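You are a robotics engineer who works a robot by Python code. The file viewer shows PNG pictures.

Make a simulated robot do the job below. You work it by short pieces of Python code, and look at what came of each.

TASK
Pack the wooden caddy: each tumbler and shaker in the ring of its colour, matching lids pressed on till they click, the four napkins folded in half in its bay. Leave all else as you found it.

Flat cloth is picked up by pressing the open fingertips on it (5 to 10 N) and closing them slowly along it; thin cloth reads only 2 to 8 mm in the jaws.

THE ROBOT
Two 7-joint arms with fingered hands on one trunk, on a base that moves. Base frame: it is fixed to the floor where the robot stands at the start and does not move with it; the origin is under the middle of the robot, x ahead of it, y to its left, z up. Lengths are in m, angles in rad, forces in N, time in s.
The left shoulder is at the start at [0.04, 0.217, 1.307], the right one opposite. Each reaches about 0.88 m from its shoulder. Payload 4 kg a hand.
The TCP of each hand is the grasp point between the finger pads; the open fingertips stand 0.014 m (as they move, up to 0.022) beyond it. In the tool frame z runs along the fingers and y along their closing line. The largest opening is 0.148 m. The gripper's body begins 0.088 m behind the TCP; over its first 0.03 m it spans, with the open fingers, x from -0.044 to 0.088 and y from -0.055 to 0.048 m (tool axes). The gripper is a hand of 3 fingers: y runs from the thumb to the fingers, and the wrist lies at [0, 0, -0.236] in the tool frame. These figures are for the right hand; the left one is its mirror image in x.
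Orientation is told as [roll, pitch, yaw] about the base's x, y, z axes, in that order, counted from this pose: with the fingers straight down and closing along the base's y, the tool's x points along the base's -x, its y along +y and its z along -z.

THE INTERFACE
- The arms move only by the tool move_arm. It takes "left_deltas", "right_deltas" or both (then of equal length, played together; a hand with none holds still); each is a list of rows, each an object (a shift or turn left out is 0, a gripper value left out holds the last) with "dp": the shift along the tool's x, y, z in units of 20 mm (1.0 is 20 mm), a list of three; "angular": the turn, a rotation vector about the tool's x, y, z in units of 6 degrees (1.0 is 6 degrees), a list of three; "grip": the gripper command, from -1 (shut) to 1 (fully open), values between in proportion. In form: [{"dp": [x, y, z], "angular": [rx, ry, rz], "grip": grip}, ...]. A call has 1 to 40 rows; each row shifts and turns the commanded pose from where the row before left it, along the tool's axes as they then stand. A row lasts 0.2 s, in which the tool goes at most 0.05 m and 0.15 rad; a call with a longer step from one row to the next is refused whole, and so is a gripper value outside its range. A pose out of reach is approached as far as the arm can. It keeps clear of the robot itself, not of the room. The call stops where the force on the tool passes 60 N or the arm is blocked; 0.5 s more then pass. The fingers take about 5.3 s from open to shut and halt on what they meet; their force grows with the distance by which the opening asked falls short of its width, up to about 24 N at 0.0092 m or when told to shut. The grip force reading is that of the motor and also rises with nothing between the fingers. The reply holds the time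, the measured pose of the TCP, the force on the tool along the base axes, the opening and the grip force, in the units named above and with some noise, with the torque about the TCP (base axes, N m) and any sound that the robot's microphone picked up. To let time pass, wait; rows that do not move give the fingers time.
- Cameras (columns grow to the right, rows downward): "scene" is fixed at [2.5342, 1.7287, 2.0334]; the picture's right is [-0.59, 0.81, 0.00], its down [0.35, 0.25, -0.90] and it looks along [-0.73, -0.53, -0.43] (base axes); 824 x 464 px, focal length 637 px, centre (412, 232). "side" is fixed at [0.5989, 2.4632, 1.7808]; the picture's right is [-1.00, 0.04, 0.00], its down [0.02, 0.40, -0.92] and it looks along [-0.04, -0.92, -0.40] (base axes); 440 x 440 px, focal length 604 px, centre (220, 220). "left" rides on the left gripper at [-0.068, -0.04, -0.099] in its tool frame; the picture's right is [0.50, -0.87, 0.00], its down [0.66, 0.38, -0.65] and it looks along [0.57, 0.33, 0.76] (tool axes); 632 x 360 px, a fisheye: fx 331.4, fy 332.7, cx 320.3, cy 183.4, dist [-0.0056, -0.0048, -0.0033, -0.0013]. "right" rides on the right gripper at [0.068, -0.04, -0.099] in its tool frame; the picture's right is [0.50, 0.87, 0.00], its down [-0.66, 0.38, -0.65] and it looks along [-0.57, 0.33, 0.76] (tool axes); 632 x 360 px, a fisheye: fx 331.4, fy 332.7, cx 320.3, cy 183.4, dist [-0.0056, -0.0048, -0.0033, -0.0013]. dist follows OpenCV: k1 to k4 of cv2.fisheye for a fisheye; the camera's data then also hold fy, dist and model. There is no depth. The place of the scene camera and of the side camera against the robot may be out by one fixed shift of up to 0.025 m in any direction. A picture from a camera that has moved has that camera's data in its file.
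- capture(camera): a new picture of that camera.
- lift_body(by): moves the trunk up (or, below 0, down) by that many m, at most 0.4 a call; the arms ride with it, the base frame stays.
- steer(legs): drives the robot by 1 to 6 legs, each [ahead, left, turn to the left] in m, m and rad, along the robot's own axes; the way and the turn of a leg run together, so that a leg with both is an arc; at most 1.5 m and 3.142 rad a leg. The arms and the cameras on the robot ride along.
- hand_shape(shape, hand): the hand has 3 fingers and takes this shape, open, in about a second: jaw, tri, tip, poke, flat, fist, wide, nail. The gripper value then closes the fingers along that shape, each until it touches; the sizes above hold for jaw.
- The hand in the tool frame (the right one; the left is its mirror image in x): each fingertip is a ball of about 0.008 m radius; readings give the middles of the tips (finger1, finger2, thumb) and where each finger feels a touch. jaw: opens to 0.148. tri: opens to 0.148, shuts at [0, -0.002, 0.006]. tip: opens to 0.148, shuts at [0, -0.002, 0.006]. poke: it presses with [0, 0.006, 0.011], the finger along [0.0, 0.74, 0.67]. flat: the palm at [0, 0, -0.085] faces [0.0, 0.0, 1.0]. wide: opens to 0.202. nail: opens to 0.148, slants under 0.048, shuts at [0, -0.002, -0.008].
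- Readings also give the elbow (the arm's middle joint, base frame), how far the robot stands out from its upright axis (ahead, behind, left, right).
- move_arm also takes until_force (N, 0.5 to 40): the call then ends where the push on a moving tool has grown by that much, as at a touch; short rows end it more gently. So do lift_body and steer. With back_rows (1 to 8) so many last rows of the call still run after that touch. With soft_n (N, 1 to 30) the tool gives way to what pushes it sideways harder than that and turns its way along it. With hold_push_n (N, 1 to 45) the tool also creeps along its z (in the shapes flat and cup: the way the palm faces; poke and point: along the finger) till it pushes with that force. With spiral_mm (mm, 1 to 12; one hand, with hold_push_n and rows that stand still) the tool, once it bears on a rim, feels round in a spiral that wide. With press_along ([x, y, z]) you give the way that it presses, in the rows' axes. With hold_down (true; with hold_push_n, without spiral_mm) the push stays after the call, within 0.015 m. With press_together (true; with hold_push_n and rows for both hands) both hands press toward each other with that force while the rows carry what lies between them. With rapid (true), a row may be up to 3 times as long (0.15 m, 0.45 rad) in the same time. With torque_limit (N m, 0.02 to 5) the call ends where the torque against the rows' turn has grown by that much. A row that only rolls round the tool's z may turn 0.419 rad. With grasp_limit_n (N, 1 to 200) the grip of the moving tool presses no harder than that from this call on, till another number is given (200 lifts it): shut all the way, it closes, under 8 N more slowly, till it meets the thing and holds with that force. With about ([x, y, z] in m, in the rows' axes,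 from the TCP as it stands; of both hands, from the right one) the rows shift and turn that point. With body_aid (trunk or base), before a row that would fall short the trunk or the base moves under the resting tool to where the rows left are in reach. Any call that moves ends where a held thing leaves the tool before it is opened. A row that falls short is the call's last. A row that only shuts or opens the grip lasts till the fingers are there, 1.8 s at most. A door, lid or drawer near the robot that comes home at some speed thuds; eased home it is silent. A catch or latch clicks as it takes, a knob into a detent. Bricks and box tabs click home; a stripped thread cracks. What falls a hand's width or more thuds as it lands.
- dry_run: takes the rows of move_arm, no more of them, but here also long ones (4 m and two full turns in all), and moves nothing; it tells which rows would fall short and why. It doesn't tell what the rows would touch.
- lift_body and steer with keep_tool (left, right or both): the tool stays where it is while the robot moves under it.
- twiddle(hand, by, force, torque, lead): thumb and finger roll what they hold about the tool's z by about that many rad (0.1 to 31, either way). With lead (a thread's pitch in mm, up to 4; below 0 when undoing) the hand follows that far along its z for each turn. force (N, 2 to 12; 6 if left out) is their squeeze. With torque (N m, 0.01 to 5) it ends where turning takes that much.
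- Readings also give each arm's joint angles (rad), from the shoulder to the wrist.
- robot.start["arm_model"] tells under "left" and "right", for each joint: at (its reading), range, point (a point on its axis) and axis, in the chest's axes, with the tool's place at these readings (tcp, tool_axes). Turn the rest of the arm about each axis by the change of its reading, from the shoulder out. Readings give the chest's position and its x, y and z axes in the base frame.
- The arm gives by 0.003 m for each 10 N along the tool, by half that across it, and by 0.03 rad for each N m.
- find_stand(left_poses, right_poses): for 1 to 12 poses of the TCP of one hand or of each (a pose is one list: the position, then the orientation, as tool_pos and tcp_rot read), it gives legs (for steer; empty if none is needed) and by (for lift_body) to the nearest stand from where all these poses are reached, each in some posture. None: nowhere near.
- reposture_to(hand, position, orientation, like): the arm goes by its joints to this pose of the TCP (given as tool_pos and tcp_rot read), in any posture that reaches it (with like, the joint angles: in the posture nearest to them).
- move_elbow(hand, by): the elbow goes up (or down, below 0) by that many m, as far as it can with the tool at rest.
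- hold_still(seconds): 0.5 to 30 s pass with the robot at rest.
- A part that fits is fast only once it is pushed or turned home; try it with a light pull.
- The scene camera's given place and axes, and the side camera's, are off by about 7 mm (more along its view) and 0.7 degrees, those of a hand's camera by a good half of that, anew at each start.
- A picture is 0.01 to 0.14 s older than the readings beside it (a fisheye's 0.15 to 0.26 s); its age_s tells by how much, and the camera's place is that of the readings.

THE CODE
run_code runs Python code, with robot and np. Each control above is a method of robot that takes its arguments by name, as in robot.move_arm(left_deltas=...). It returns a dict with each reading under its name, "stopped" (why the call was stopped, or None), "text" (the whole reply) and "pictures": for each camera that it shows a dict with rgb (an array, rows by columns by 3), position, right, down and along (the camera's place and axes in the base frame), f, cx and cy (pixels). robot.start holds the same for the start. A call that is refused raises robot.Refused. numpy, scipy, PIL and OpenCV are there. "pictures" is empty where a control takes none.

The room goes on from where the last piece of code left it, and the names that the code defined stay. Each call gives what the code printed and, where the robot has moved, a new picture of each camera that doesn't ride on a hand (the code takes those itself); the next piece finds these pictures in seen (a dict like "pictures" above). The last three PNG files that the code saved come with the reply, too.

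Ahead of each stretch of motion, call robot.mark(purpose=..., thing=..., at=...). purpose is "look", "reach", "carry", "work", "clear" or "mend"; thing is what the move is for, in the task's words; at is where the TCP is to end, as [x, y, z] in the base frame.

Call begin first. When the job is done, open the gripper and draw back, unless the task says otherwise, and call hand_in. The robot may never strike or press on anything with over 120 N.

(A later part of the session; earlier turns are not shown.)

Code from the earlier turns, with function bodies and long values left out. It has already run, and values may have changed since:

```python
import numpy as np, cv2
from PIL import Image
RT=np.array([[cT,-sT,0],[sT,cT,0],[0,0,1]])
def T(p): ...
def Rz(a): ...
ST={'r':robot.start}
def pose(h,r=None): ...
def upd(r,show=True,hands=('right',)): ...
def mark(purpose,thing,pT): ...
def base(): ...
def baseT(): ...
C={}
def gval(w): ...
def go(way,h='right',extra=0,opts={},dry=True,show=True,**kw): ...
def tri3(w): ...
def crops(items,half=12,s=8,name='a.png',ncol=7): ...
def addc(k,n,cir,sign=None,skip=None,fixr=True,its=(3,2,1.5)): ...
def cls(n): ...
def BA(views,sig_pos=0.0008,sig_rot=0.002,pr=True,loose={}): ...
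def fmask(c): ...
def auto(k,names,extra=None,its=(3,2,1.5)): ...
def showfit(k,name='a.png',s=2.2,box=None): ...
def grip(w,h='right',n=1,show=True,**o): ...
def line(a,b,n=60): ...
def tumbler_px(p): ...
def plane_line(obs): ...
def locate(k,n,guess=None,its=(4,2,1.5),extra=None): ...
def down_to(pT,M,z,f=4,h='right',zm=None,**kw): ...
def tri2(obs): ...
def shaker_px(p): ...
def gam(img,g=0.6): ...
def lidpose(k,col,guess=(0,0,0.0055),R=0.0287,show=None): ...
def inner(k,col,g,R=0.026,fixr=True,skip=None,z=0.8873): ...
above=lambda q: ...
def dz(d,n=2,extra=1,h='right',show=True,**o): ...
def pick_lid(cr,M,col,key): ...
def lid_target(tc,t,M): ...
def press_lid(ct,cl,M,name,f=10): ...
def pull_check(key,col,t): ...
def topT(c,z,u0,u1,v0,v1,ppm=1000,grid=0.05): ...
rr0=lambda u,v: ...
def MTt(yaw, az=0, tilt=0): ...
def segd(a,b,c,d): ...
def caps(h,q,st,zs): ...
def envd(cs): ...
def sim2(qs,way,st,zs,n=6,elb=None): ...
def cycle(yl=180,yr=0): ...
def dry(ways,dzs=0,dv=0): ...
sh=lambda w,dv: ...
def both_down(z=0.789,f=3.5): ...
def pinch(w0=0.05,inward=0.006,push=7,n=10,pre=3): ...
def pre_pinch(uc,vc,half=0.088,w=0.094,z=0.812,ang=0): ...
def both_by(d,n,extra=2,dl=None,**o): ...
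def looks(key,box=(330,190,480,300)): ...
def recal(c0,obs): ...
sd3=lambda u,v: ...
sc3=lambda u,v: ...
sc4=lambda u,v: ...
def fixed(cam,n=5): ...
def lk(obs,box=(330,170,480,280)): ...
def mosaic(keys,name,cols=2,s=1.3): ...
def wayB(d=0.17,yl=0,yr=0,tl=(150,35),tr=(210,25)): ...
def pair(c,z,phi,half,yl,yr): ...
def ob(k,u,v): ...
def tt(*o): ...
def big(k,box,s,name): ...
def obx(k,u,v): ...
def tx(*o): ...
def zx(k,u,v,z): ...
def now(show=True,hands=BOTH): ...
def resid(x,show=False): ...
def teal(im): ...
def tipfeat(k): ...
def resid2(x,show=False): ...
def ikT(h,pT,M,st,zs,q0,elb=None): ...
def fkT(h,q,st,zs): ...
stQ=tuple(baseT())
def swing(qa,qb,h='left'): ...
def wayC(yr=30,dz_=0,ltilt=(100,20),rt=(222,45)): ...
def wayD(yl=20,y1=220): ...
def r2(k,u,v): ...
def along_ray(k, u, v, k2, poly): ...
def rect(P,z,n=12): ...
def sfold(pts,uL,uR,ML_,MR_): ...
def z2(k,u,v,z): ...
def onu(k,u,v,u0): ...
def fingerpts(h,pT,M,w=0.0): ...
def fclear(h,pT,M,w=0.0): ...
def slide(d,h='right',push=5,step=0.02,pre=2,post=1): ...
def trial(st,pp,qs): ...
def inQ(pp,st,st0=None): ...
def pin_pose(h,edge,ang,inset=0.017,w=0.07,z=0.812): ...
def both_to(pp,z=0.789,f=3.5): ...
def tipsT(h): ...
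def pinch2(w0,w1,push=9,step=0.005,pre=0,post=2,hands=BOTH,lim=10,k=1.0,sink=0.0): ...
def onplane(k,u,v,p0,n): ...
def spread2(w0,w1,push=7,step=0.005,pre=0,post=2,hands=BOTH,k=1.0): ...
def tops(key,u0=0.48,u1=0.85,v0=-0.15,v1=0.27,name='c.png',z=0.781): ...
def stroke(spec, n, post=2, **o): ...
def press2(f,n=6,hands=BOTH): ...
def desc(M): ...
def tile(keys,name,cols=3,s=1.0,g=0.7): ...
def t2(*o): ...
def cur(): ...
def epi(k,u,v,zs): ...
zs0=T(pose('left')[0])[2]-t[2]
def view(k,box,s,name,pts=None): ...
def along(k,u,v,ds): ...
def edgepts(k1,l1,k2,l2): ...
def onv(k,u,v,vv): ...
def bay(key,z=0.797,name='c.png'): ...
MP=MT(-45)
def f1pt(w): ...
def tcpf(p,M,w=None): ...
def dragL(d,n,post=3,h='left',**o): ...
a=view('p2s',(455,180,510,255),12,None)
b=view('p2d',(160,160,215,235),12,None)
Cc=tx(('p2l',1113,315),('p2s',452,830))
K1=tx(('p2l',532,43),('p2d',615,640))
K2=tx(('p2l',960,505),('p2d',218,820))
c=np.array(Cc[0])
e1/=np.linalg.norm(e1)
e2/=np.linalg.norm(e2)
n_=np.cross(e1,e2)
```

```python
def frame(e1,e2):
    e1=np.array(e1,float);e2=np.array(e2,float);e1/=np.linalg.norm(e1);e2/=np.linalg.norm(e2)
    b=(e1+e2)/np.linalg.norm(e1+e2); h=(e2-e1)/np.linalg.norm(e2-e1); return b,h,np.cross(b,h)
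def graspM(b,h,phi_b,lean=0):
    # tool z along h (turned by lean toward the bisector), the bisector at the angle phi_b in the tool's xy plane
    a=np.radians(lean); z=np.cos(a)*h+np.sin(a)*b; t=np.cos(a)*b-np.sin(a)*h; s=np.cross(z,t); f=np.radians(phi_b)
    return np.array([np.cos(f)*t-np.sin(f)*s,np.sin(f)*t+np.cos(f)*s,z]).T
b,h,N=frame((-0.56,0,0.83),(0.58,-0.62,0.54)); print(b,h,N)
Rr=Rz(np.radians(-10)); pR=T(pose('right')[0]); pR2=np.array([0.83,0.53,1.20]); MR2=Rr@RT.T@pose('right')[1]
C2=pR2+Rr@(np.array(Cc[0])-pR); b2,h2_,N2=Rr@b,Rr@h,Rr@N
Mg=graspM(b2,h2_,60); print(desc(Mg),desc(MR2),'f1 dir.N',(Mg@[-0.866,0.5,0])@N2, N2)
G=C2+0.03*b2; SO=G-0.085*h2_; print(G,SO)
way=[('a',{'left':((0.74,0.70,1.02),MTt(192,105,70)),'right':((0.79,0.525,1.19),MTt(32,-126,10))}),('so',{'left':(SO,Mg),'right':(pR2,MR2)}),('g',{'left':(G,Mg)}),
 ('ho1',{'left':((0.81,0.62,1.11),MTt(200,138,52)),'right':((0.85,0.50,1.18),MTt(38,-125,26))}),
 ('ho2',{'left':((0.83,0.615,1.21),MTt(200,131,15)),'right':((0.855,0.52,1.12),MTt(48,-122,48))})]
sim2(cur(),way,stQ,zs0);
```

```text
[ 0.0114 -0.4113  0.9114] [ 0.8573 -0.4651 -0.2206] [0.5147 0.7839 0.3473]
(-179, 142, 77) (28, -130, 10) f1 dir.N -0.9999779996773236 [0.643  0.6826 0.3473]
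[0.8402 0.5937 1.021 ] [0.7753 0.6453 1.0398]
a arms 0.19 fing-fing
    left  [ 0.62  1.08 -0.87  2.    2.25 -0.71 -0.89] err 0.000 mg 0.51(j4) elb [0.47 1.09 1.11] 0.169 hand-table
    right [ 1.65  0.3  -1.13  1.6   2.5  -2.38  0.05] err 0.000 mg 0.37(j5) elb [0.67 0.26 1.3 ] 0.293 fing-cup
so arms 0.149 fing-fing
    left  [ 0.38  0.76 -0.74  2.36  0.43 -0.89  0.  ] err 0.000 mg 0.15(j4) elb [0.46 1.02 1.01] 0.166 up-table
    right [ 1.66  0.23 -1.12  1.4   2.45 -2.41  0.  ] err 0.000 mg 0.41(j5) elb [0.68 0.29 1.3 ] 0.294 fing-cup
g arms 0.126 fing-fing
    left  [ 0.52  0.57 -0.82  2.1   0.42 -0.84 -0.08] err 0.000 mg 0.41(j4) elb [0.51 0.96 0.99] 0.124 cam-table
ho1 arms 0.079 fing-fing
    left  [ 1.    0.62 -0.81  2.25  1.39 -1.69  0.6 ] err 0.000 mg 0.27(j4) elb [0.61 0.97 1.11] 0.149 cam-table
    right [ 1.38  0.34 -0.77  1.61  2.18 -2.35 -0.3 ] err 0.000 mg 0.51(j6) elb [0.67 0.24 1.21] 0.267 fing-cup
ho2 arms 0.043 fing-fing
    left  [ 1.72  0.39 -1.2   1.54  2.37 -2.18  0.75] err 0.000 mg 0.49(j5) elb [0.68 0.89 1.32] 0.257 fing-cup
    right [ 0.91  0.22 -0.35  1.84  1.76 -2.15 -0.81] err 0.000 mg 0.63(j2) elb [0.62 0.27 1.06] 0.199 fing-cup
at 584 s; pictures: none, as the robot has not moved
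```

```python
mark('reach','purple napkin',G)
go({'left':[((0.735,0.70,1.02),MTt(186,105,70),0.054),(SO,Mg)],'right':[((0.80,0.525,1.19),MTt(32,-126,10)),(pR2,MR2)]},vmax=0.1,wmax=0.5,extra=8)
looks('p3',(420,170,540,280))
view('p3l',(160,0,480,300),3,'b.png',[C2,G])
a=view('p3s',(450,185,505,260),12,None,[C2]); b_=view('p3d',(125,150,180,225),12,None,[C2])
Image.fromarray(np.hstack([a,b_])).save('c.png')
```

```text
rows 24
t 588.6 stopped: None | base [0.2008, 0.6097, 0.119] chest z 1.257
  left T [0.7752 0.6446 1.0397] rpy [  70.    49.  -143.9] F [3.6, -0.3, 3.7] M [0.39, 0.62, -0.25] w 0.054 gf 0.1 q [0.34, 0.695, -0.665, 2.363, 0.51, -0.923, -0.103] elb [0.45 1.01 0.99]
  right T [0.8298 0.5308 1.1997] rpy [ 3.7 -9.3 27.4] F [0.1, 0.0, 0.1] M [-0.02, 0.03, -0.02] w 0.012 gf 9.9 q [1.667, 0.253, -1.126, 1.417, 2.452, -2.403, 0.007] elb [0.68 0.28 1.3 ]
  extra {'left_mean force': [3.84, -0.32, 3.77], 'right_mean force': [0.02, -0.16, 0.13], "left joints allow a turn about the tool's z of": [4.712, -3.142], "right joints allow a turn about the tool's z of": [3.84, -3.316], 'stops so far': '1, the hardest at 64 N'}
at 589 s; pictures: scene, side, a.png, b.png, c.png
```

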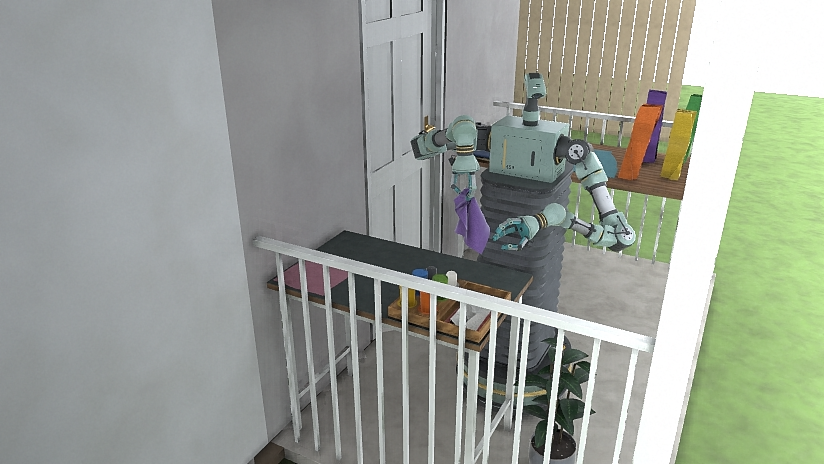

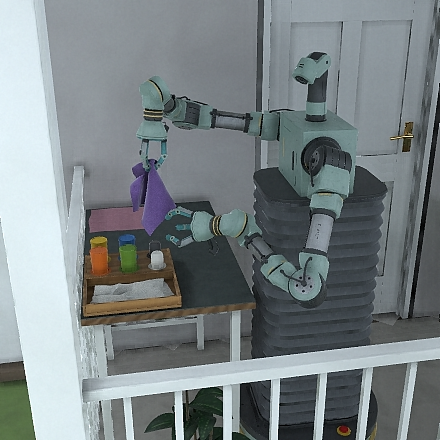

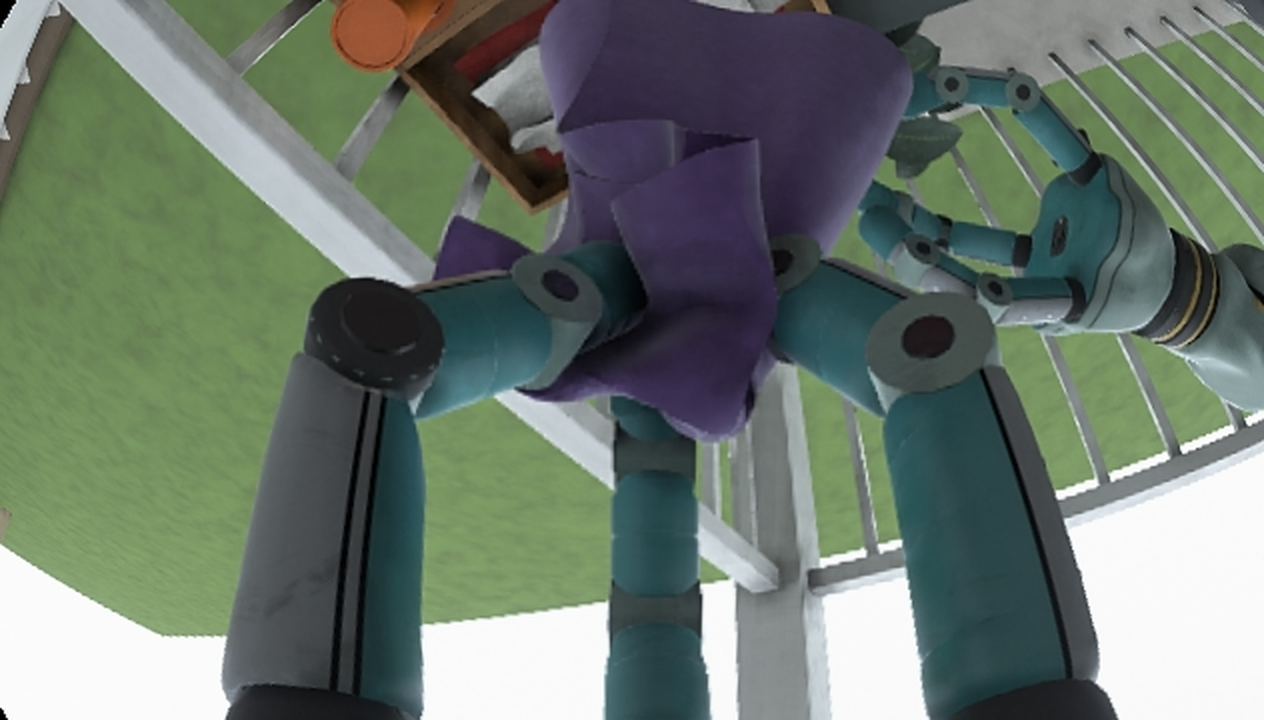

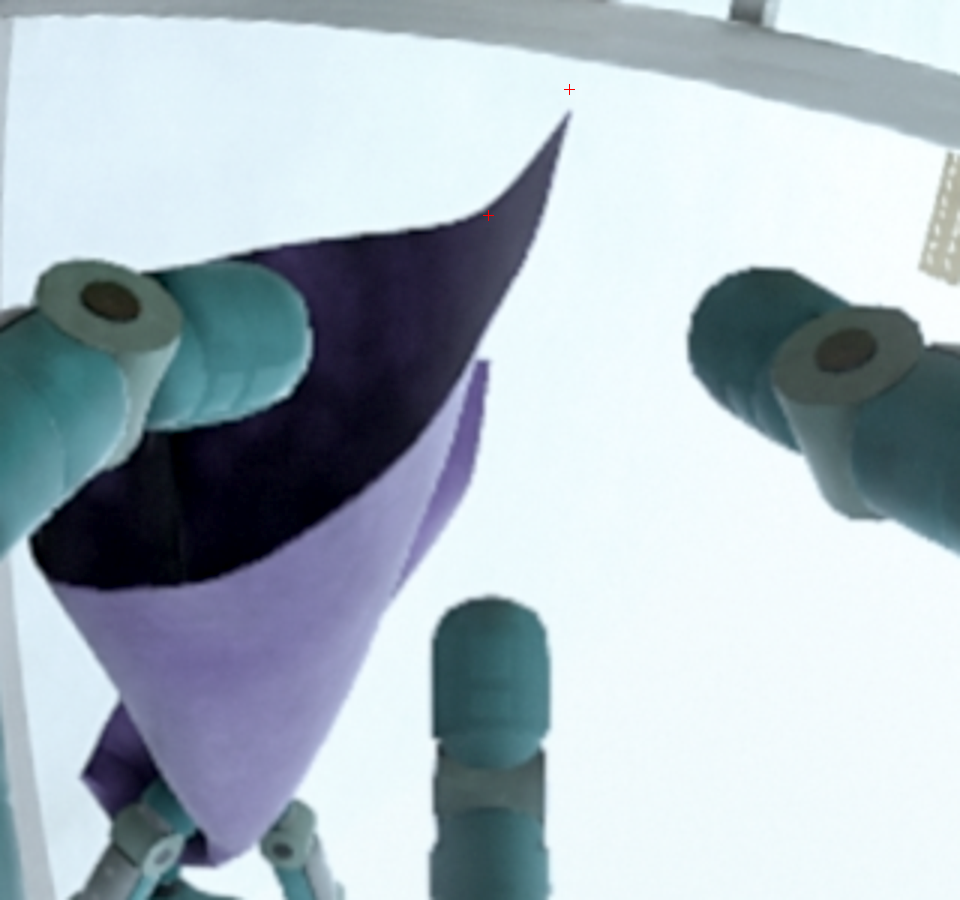

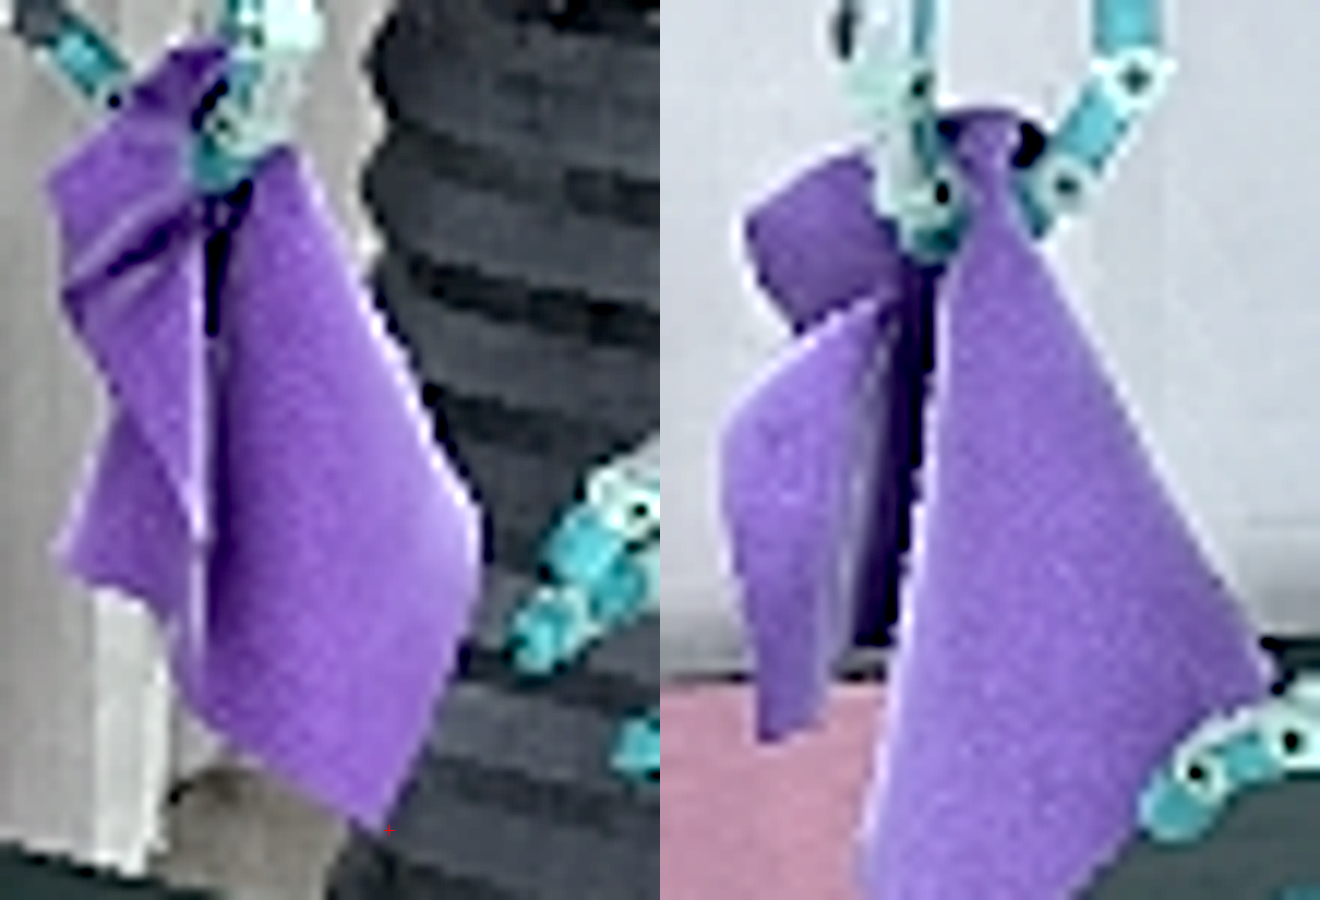

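```python
view('p3d',(130,195,185,245),16,'a.png',[C2])
p,M=pose('left'); Ml=RT.T@M; p0=T(p)
def tl(x): return np.round(np.array([b2,h2_,N2])@(np.array(x)-p0),3)
Cc=tx(('p3l',571,112),('p3s',378,835)); print('C',Cc,tl(Cc[0]))
for e in edgepts('p3l',[(548,200),(515,280),(470,365),(415,440),(330,515),(230,575)],'p3s',[(378,835),(405,760),(440,690),(470,610),(480,540)]): print('e1',e,tl(e[0]))
for e in edgepts('p3l',[(535,160),(490,207),(440,225)],'p3s',[(378,835),(300,795),(230,755),(185,705)]): print('e2',e,tl(e[0]))
```

```text
C ([0.849, 0.604, 0.997], 2.4) [-0.027  0.09   0.005]
e1 ([0.838, 0.608, 1.015], 0.8) [-0.011  0.076  0.007]
e1 ([0.827, 0.611, 1.029], 0.9) [0.001 0.062 0.007]
e1 ([0.814, 0.613, 1.042], 1.1) [0.013 0.048 0.004]
e1 ([0.802, 0.613, 1.053], 0.5) [0.023 0.037 0.   ]
e1 ([0.788, 0.609, 1.065], 1.4) [ 0.037  0.026 -0.007]
e1 ([0.768, 0.606, 1.07], 36.9) [ 0.044  0.011 -0.02 ]
e2 ([0.865, 0.587, 1.011], 0.6) [-0.008  0.11   0.008]
e2 ([0.877, 0.568, 1.026], 0.5) [0.013 0.127 0.008]
e2 ([0.873, 0.557, 1.033], 0.6) [0.024 0.129 0.001]
at 589 s; pictures: a.png
```

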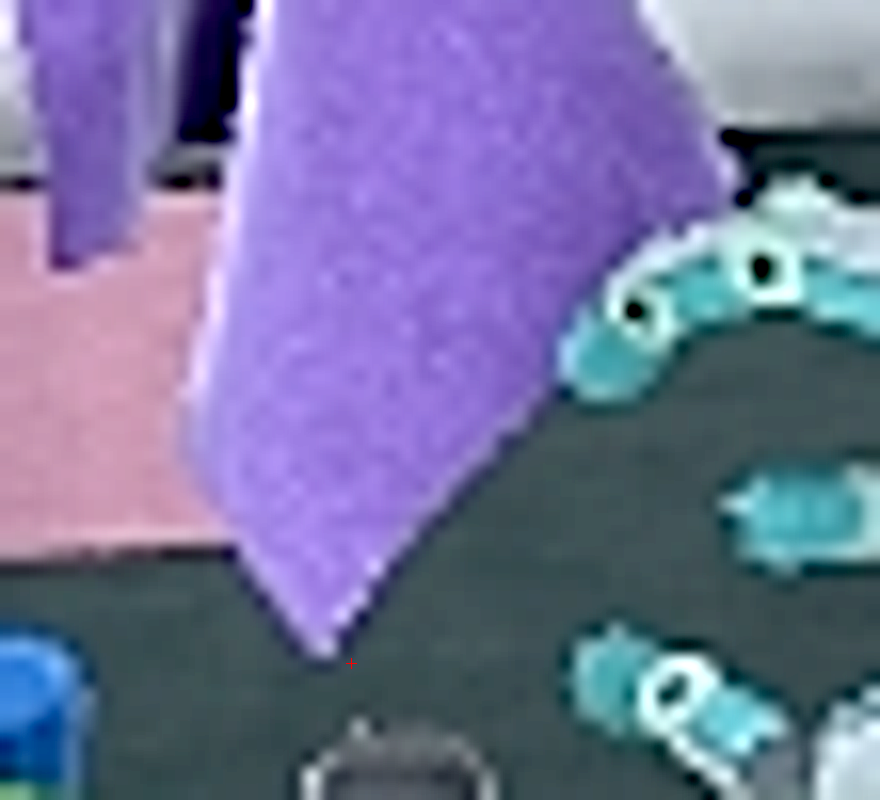

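```python
for o in ([('p3l',571,112),('p3d',325,662)],[('p3l',571,112),('p3d',325,662),('p3s',378,835)]):
    x=tx(*o); print(x,tl(x[0]))
for e in edgepts('p3l',[(548,200),(515,280),(470,365)],'p3d',[(325,662),(400,555),(490,450),(560,375),(650,260)]): print('e1',e,tl(e[0]))
for e in edgepts('p3l',[(535,160),(490,207)],'p3d',[(325,662),(240,550),(185,450)]): print('e2',e,tl(e[0]))
tp=tipsT('left'); print([tl(t) for t in tp])
view('p3d',(130,195,185,245),16,'a.png',list(tp));
```

```text
([0.847, 0.606, 0.996], 2.8) [-0.028  0.088  0.005]
([0.847, 0.605, 0.996], 4.2) [-0.028  0.089  0.004]
e1 ([0.834, 0.611, 1.014], 2.0) [-0.013  0.071  0.006]
e1 ([0.824, 0.613, 1.028], 1.4) [-0.001  0.059  0.006]
e1 ([0.812, 0.614, 1.041], 1.1) [0.011 0.046 0.003]
e2 ([0.86, 0.589, 1.01], 0.8) [-0.01   0.105  0.006]
e2 ([0.869, 0.574, 1.024], 1.6) [0.009 0.118 0.007]
[array([ 0.   ,  0.006, -0.035]), array([0.031, 0.007, 0.017]), array([-0.03 ,  0.006,  0.018])]
at 589 s; pictures: a.png
```

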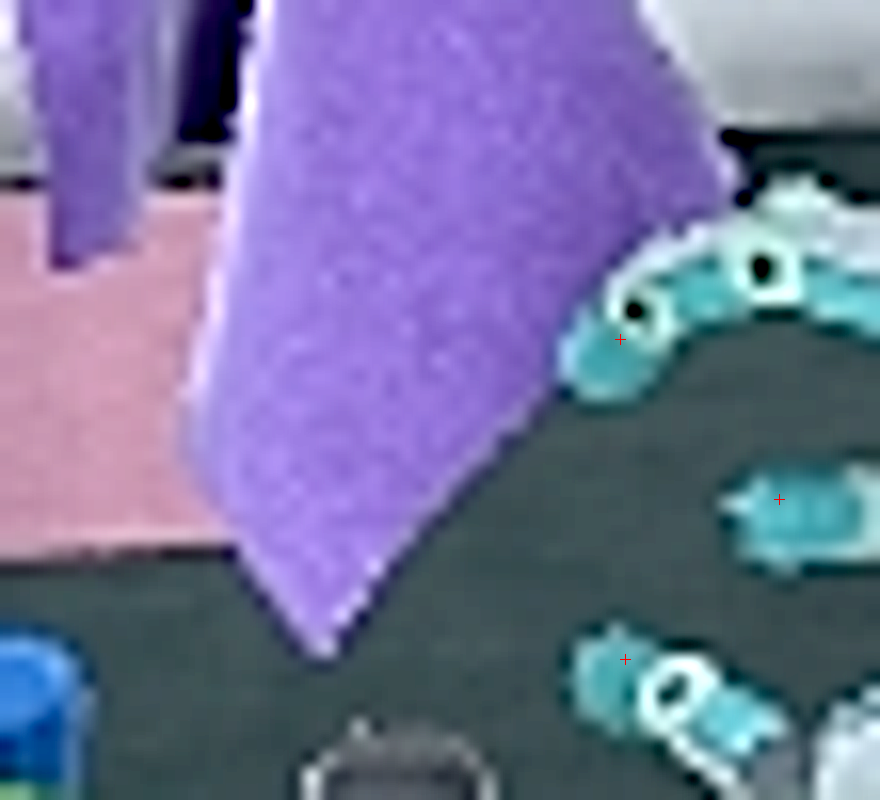

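```python
def fr(bb,hh,nn): return p0+bb*b2+hh*h2_+nn*N2
mark('reach','purple napkin',fr(0.002,0.081,0.009))
go([(fr(0.001,0.025,0.012),Ml),(fr(0.002,0.081,0.013),Ml)],h='left',vmax=0.07,extra=1)
M=pose('left')[1]; n=7; d=M.T@(RT@(-0.005*N2))/n/0.02
rows=[{'dp':[float(x) for x in d],'grip':gval(0.054+(0.016-0.054)*(i+1)/n)} for i in range(n)]+[{'grip':-1},{},{},{}]
upd(robot.move_arm(left_deltas=rows,grasp_limit_n=10),True,('left',)); print(ST['r']['left_fingertips'])
looks('p4',(420,170,540,280))
view('p4l',(200,30,440,260),4,'b.png')
a=view('p4s',(450,200,510,270),12,None); b_=view('p4d',(125,175,185,245),12,None)
Image.fromarray(np.hstack([a,b_])).save('c.png')
```

```text
rows 8
t 590.5 stopped: None | base [0.2008, 0.6097, 0.119] chest z 1.257
  left T [0.8454 0.6038 1.0288] rpy [  70.1   49.  -143.8] F [3.6, -0.5, 3.9] M [0.42, 0.66, -0.22] w 0.054 gf 0.1 q [0.504, 0.548, -0.749, 2.103, 0.522, -0.859, -0.182] elb [0.51 0.96 0.98]
  extra {"left joints allow a turn about the tool's z of": [4.887, -2.618], 'stops so far': '1, the hardest at 64 N'}
t 595.8 stopped: None | base [0.2008, 0.6097, 0.119] chest z 1.257
  left T [0.8421 0.6003 1.0274] rpy [  70.    49.  -143.8] F [4.1, -0.6, 4.0] M [0.44, 0.68, -0.24] w 0.0 gf 10.0 q [0.496, 0.538, -0.75, 2.11, 0.511, -0.871, -0.176] elb [0.51 0.95 0.98]
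  extra {'left_mean force': [4.12, -0.32, 3.91], 'right_mean force': [0.11, -0.2, 0.11], "left joints allow a turn about the tool's z of": [4.887, -2.618], 'stops so far': '1, the hardest at 64 N'}
[[-0.0098, 0.0049, 0.0076], [0.006, 0.0037, 0.0082], [0.0001, -0.0063, 0.0082]]
at 604 s; pictures: scene, side, a.png, b.png, c.png
```

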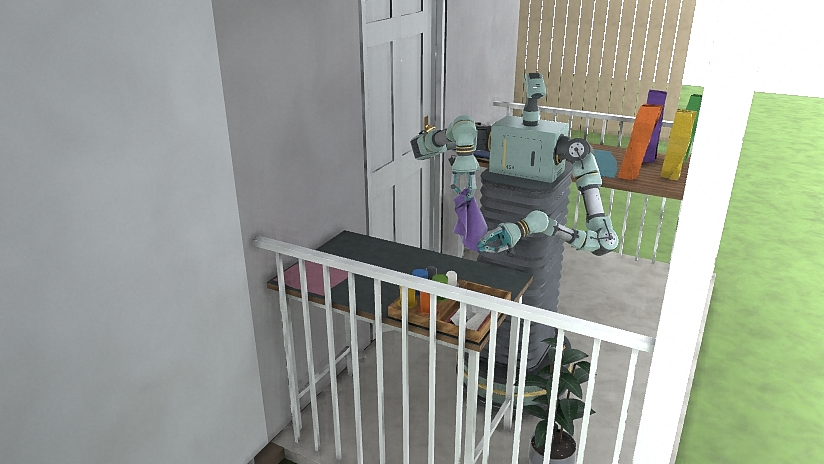

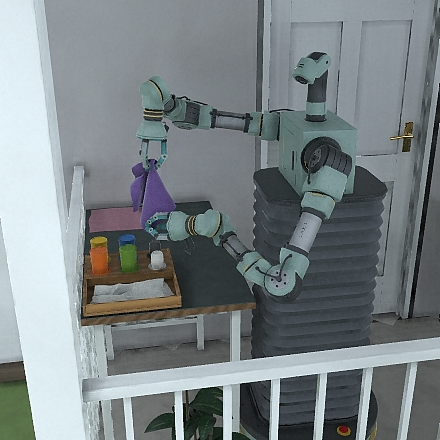

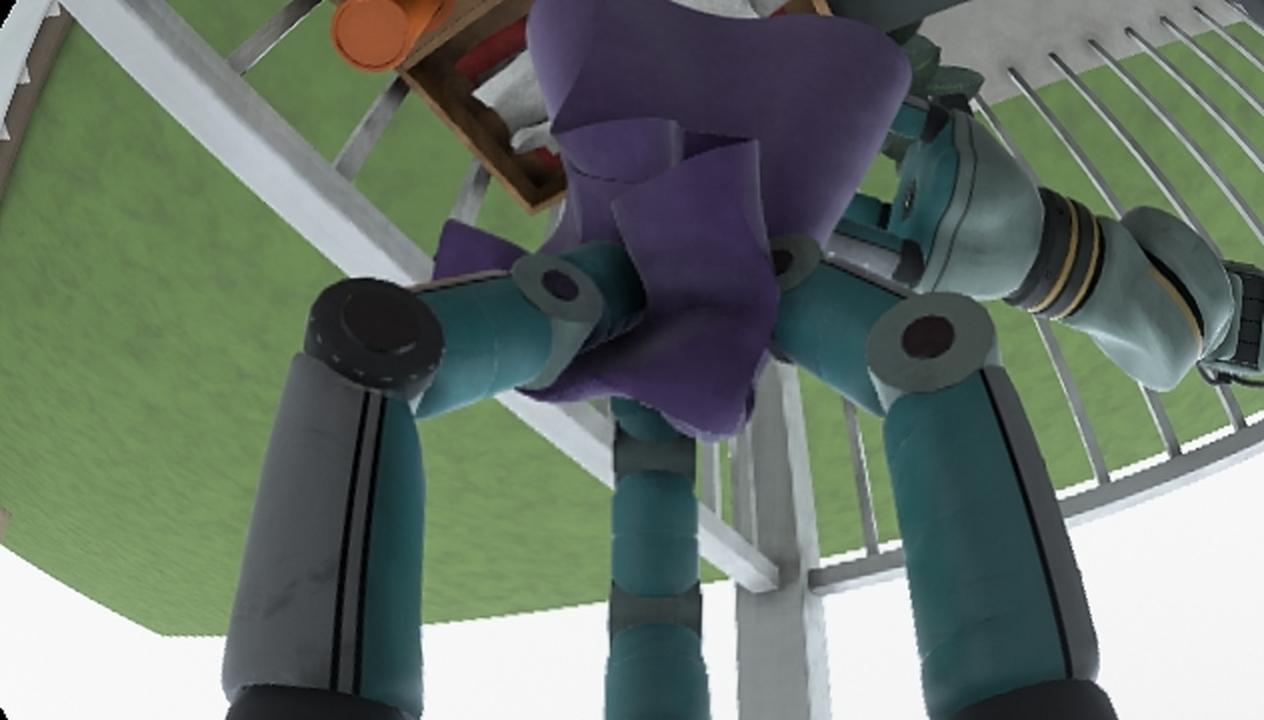

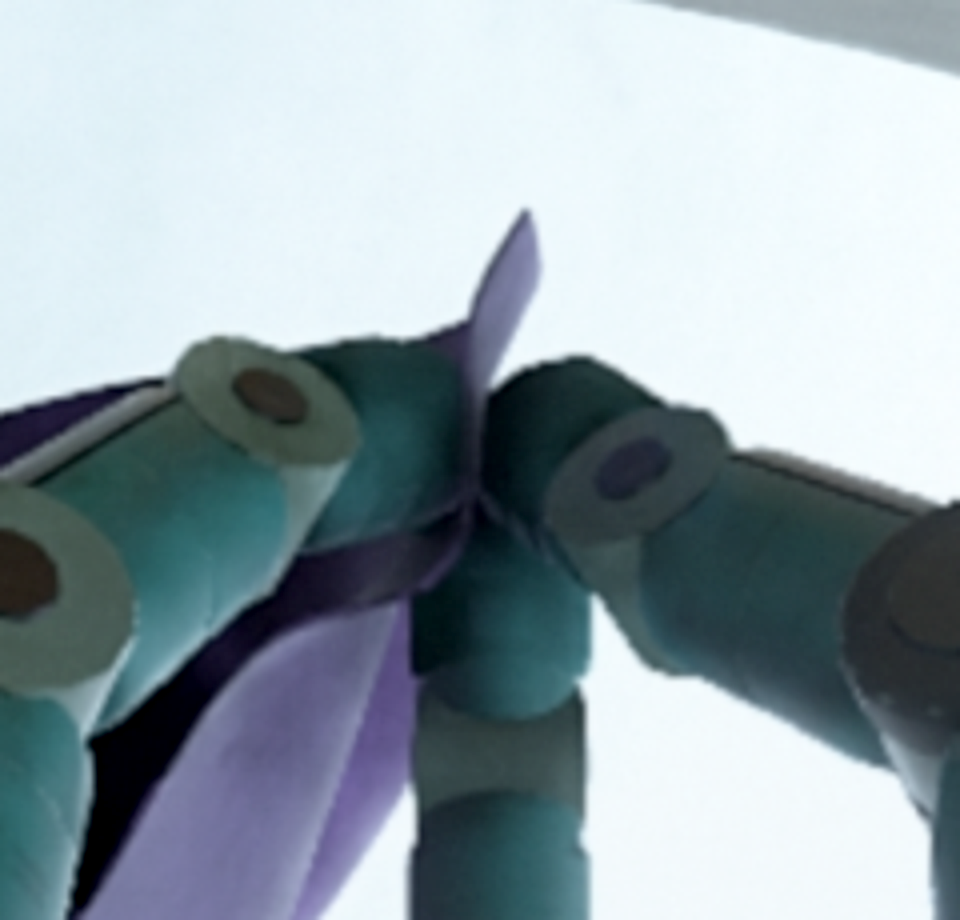

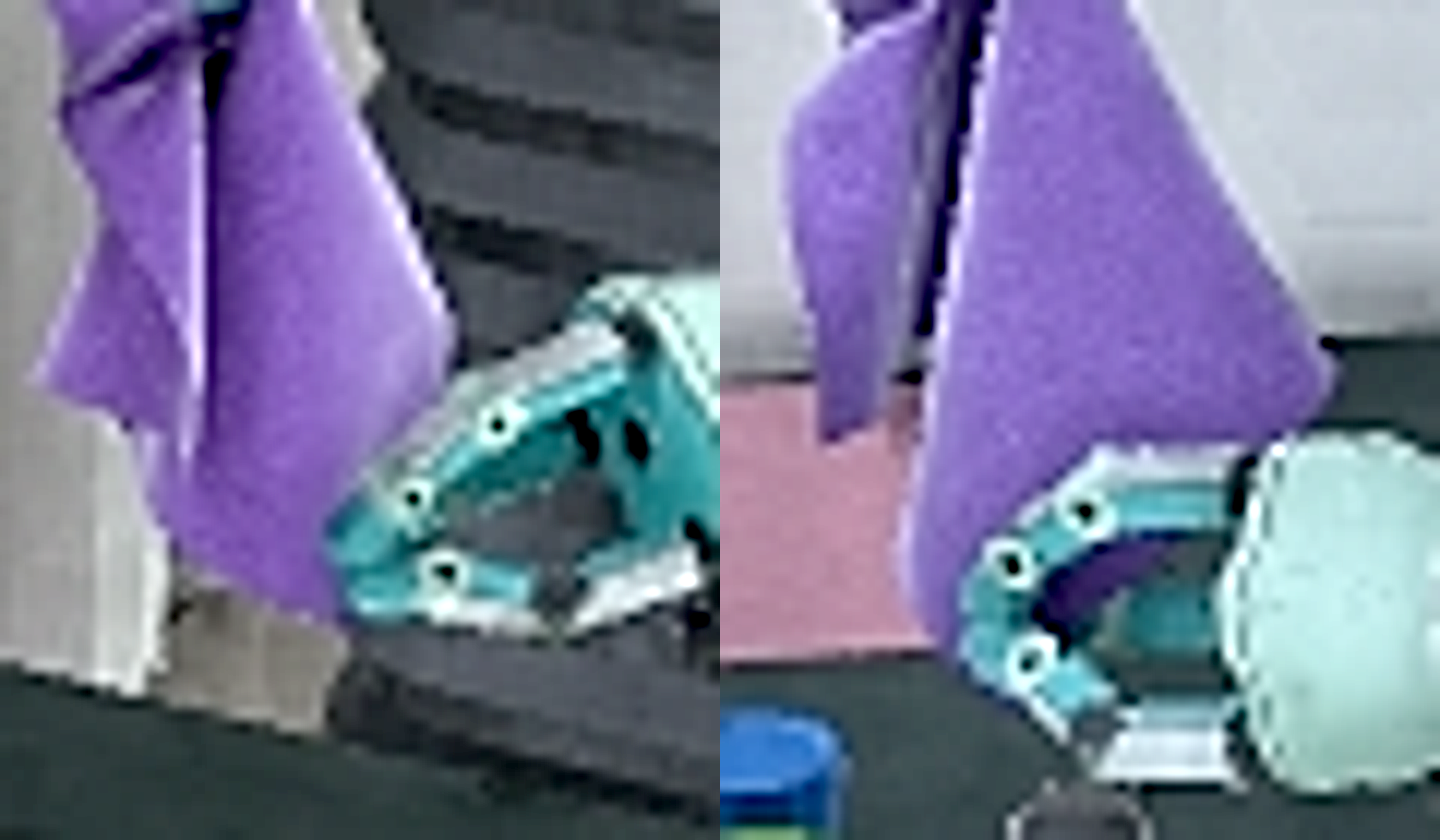

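```python
p,M=pose('left'); Ml=RT.T@M; p0=T(p)
print([tl(t) for t in tipsT('left')])
for uv in [(527,210),(472,320),(468,450),(460,540),(430,588),(350,615),(280,640)]:
    E=along('p4l',*uv,np.arange(0.09,0.16,0.01)); print(uv,[tl(e).tolist() for e in E[1:6]])
for e in edgepts('p4l',[(430,588),(350,615),(280,640),(200,720)],'p4d',[(335,628),(370,615),(410,575),(450,535),(520,450),(610,385)]): print('e1',e,tl(e[0]))
view('p4l',(270,60,370,210),8,'b.png',list(tipsT('left')));
```

```text
[array([-0.001,  0.008, -0.011]), array([0.006, 0.008, 0.003]), array([-0.005,  0.008,  0.003])]
(527, 210) [[-0.03, -0.007, -0.014], [-0.027, 0.002, -0.011], [-0.023, 0.011, -0.009], [-0.02, 0.02, -0.007], [-0.017, 0.03, -0.005]]
(472, 320) [[-0.021, -0.011, -0.013], [-0.017, -0.002, -0.011], [-0.013, 0.007, -0.009], [-0.009, 0.016, -0.007], [-0.005, 0.025, -0.004]]
(468, 450) [[-0.014, -0.016, -0.01], [-0.009, -0.007, -0.007], [-0.004, 0.001, -0.004], [0.001, 0.009, -0.002], [0.006, 0.018, 0.001]]
(460, 540) [[-0.009, -0.02, -0.007], [-0.004, -0.012, -0.005], [0.002, -0.004, -0.002], [0.007, 0.004, 0.001], [0.013, 0.012, 0.004]]
(430, 588) [[-0.005, -0.022, -0.008], [0.0, -0.014, -0.005], [0.006, -0.007, -0.002], [0.012, 0.001, 0.0], [0.018, 0.009, 0.003]]
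(350, 615) [[-0.001, -0.024, -0.013], [0.005, -0.016, -0.01], [0.011, -0.009, -0.008], [0.017, -0.001, -0.005], [0.023, 0.006, -0.003]]
(280, 640) [[0.002, -0.025, -0.017], [0.009, -0.018, -0.015], [0.015, -0.011, -0.013], [0.022, -0.003, -0.011], [0.028, 0.004, -0.009]]
e1 ([0.827, 0.606, 1.029], 0.4) [ 0.    -0.015 -0.005]
e1 ([0.822, 0.602, 1.031], 0.7) [ 0.004 -0.017 -0.011]
e1 ([0.818, 0.598, 1.034], 0.4) [ 0.008 -0.018 -0.015]
e1 ([0.811, 0.596, 1.04], 0.5) [ 0.015 -0.024 -0.019]
at 604 s; pictures: b.png
```

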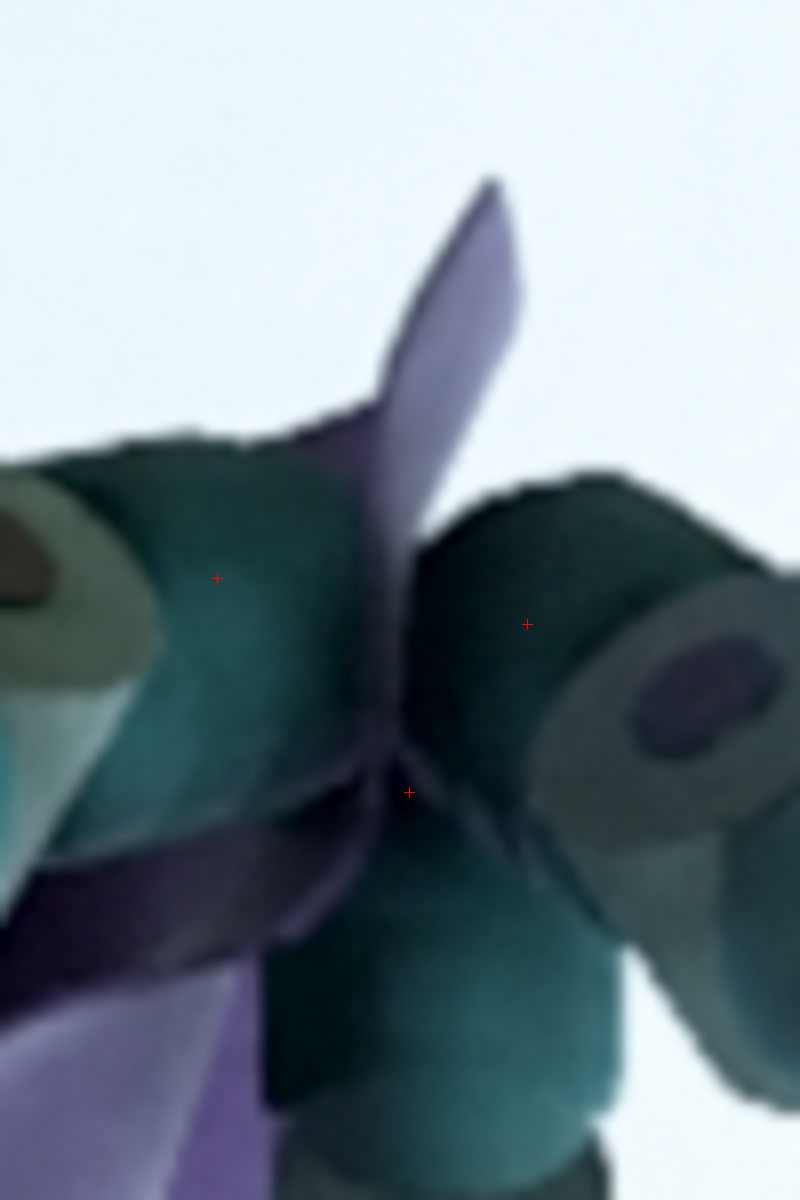

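```python
import inspect
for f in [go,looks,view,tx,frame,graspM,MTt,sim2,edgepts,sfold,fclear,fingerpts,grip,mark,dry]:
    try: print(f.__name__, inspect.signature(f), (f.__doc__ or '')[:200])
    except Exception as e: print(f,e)
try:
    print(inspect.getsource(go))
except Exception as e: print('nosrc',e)
for h in ('left','right'):
    print(h,np.round(T(pose(h)[0]),4),desc(RT.T@pose(h)[1]))
print(baseT())
looks('q0',None) if False else None
print([k for k in C.keys()][-12:])
```

```text
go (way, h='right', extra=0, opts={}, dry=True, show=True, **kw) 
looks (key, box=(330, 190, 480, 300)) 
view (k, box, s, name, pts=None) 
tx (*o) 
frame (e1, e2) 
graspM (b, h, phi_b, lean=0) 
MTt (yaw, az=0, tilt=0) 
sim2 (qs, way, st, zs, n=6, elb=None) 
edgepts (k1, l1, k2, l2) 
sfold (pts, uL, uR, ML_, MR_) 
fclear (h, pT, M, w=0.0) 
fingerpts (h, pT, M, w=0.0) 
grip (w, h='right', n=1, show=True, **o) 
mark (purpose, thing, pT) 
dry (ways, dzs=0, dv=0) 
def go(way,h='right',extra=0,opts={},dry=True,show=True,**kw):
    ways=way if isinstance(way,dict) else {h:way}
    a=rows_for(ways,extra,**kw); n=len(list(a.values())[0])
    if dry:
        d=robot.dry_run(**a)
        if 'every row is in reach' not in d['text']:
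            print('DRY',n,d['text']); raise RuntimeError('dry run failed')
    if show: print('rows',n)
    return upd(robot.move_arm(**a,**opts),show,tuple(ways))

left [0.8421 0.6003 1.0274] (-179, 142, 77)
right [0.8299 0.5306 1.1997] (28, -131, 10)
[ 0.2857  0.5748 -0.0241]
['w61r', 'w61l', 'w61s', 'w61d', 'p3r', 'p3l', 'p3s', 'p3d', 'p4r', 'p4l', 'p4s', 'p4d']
at 604 s; pictures: none, as the robot has not moved
```

```python
looks('q0')
```

```text
at 615 s; pictures: a.png, b.png, c.png
```

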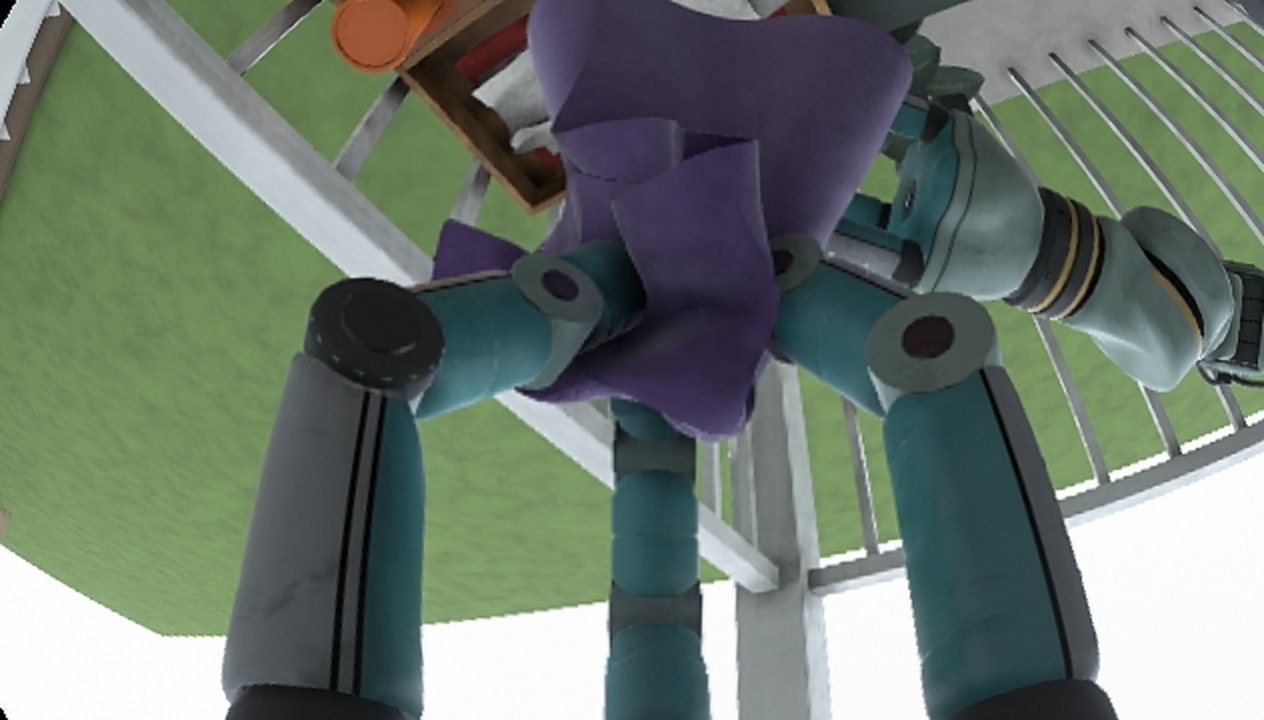

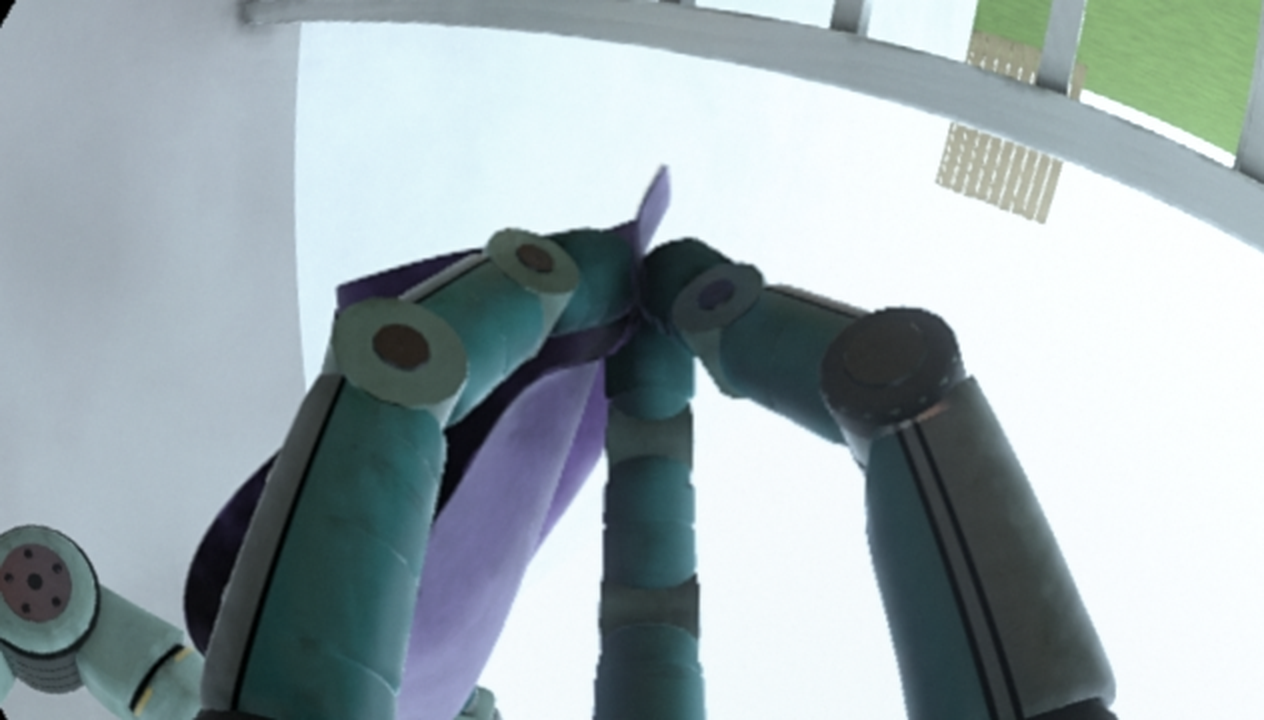

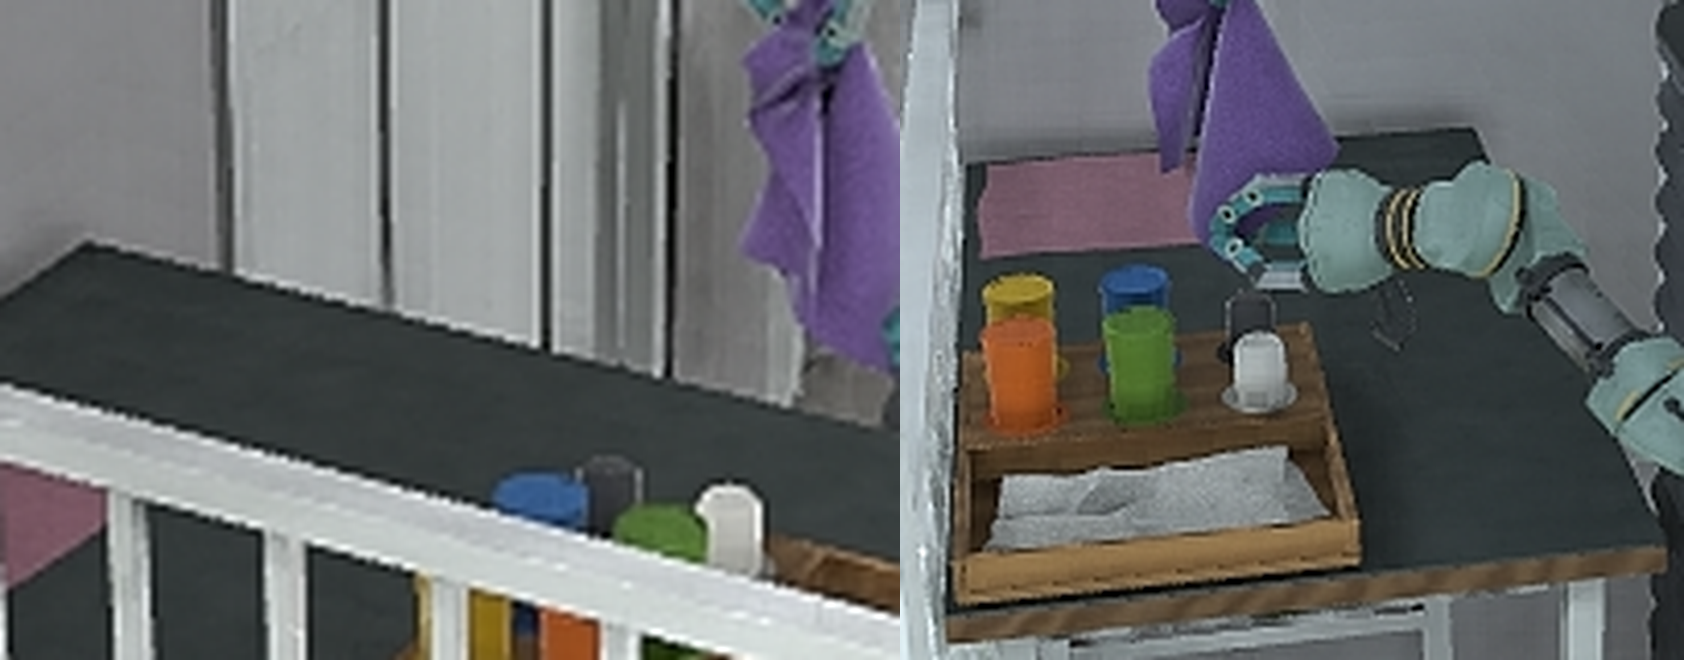

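```python
mark('carry','purple napkin',(0.83,0.615,1.21))
r=go({'left':[((0.81,0.62,1.11),MTt(200,138,52)),((0.83,0.615,1.21),MTt(200,131,15))],
      'right':[((0.85,0.50,1.18),MTt(38,-125,26)),((0.855,0.52,1.12),MTt(48,-122,48))]},extra=2,vmax=0.09,wmax=0.45)
looks('q1',(330,150,530,297))
```

```text
rows 17
t 620.3 stopped: None | base [0.2008, 0.6097, 0.119] chest z 1.2587
  left T [0.8292 0.6145 1.2099] rpy [  14.     5.5 -159.3] F [1.2, 0.0, -0.4] M [-0.02, 0.15, -0.03] w 0.0 gf 10.2 q [1.703, 0.368, -1.176, 1.546, 2.37, -2.21, 0.777] elb [0.68 0.89 1.32]
  right T [0.8551 0.5194 1.1198] rpy [ 11.2 -47.1  42.9] F [1.2, -1.6, -1.7] M [0.43, 0.09, 0.25] w 0.012 gf 10.0 q [0.901, 0.243, -0.342, 1.857, 1.761, -2.14, -0.812] elb [0.62 0.27 1.06]
  extra {'left_mean force': [1.14, 0.0, -0.29], 'right_mean force': [1.07, -1.54, -1.39], "left joints allow a turn about the tool's z of": [4.189, -3.142], "right joints allow a turn about the tool's z of": [3.84, -2.269], 'stops so far': '1, the hardest at 64 N'}
at 627 s; pictures: scene, side, a.png, b.png, c.png
```

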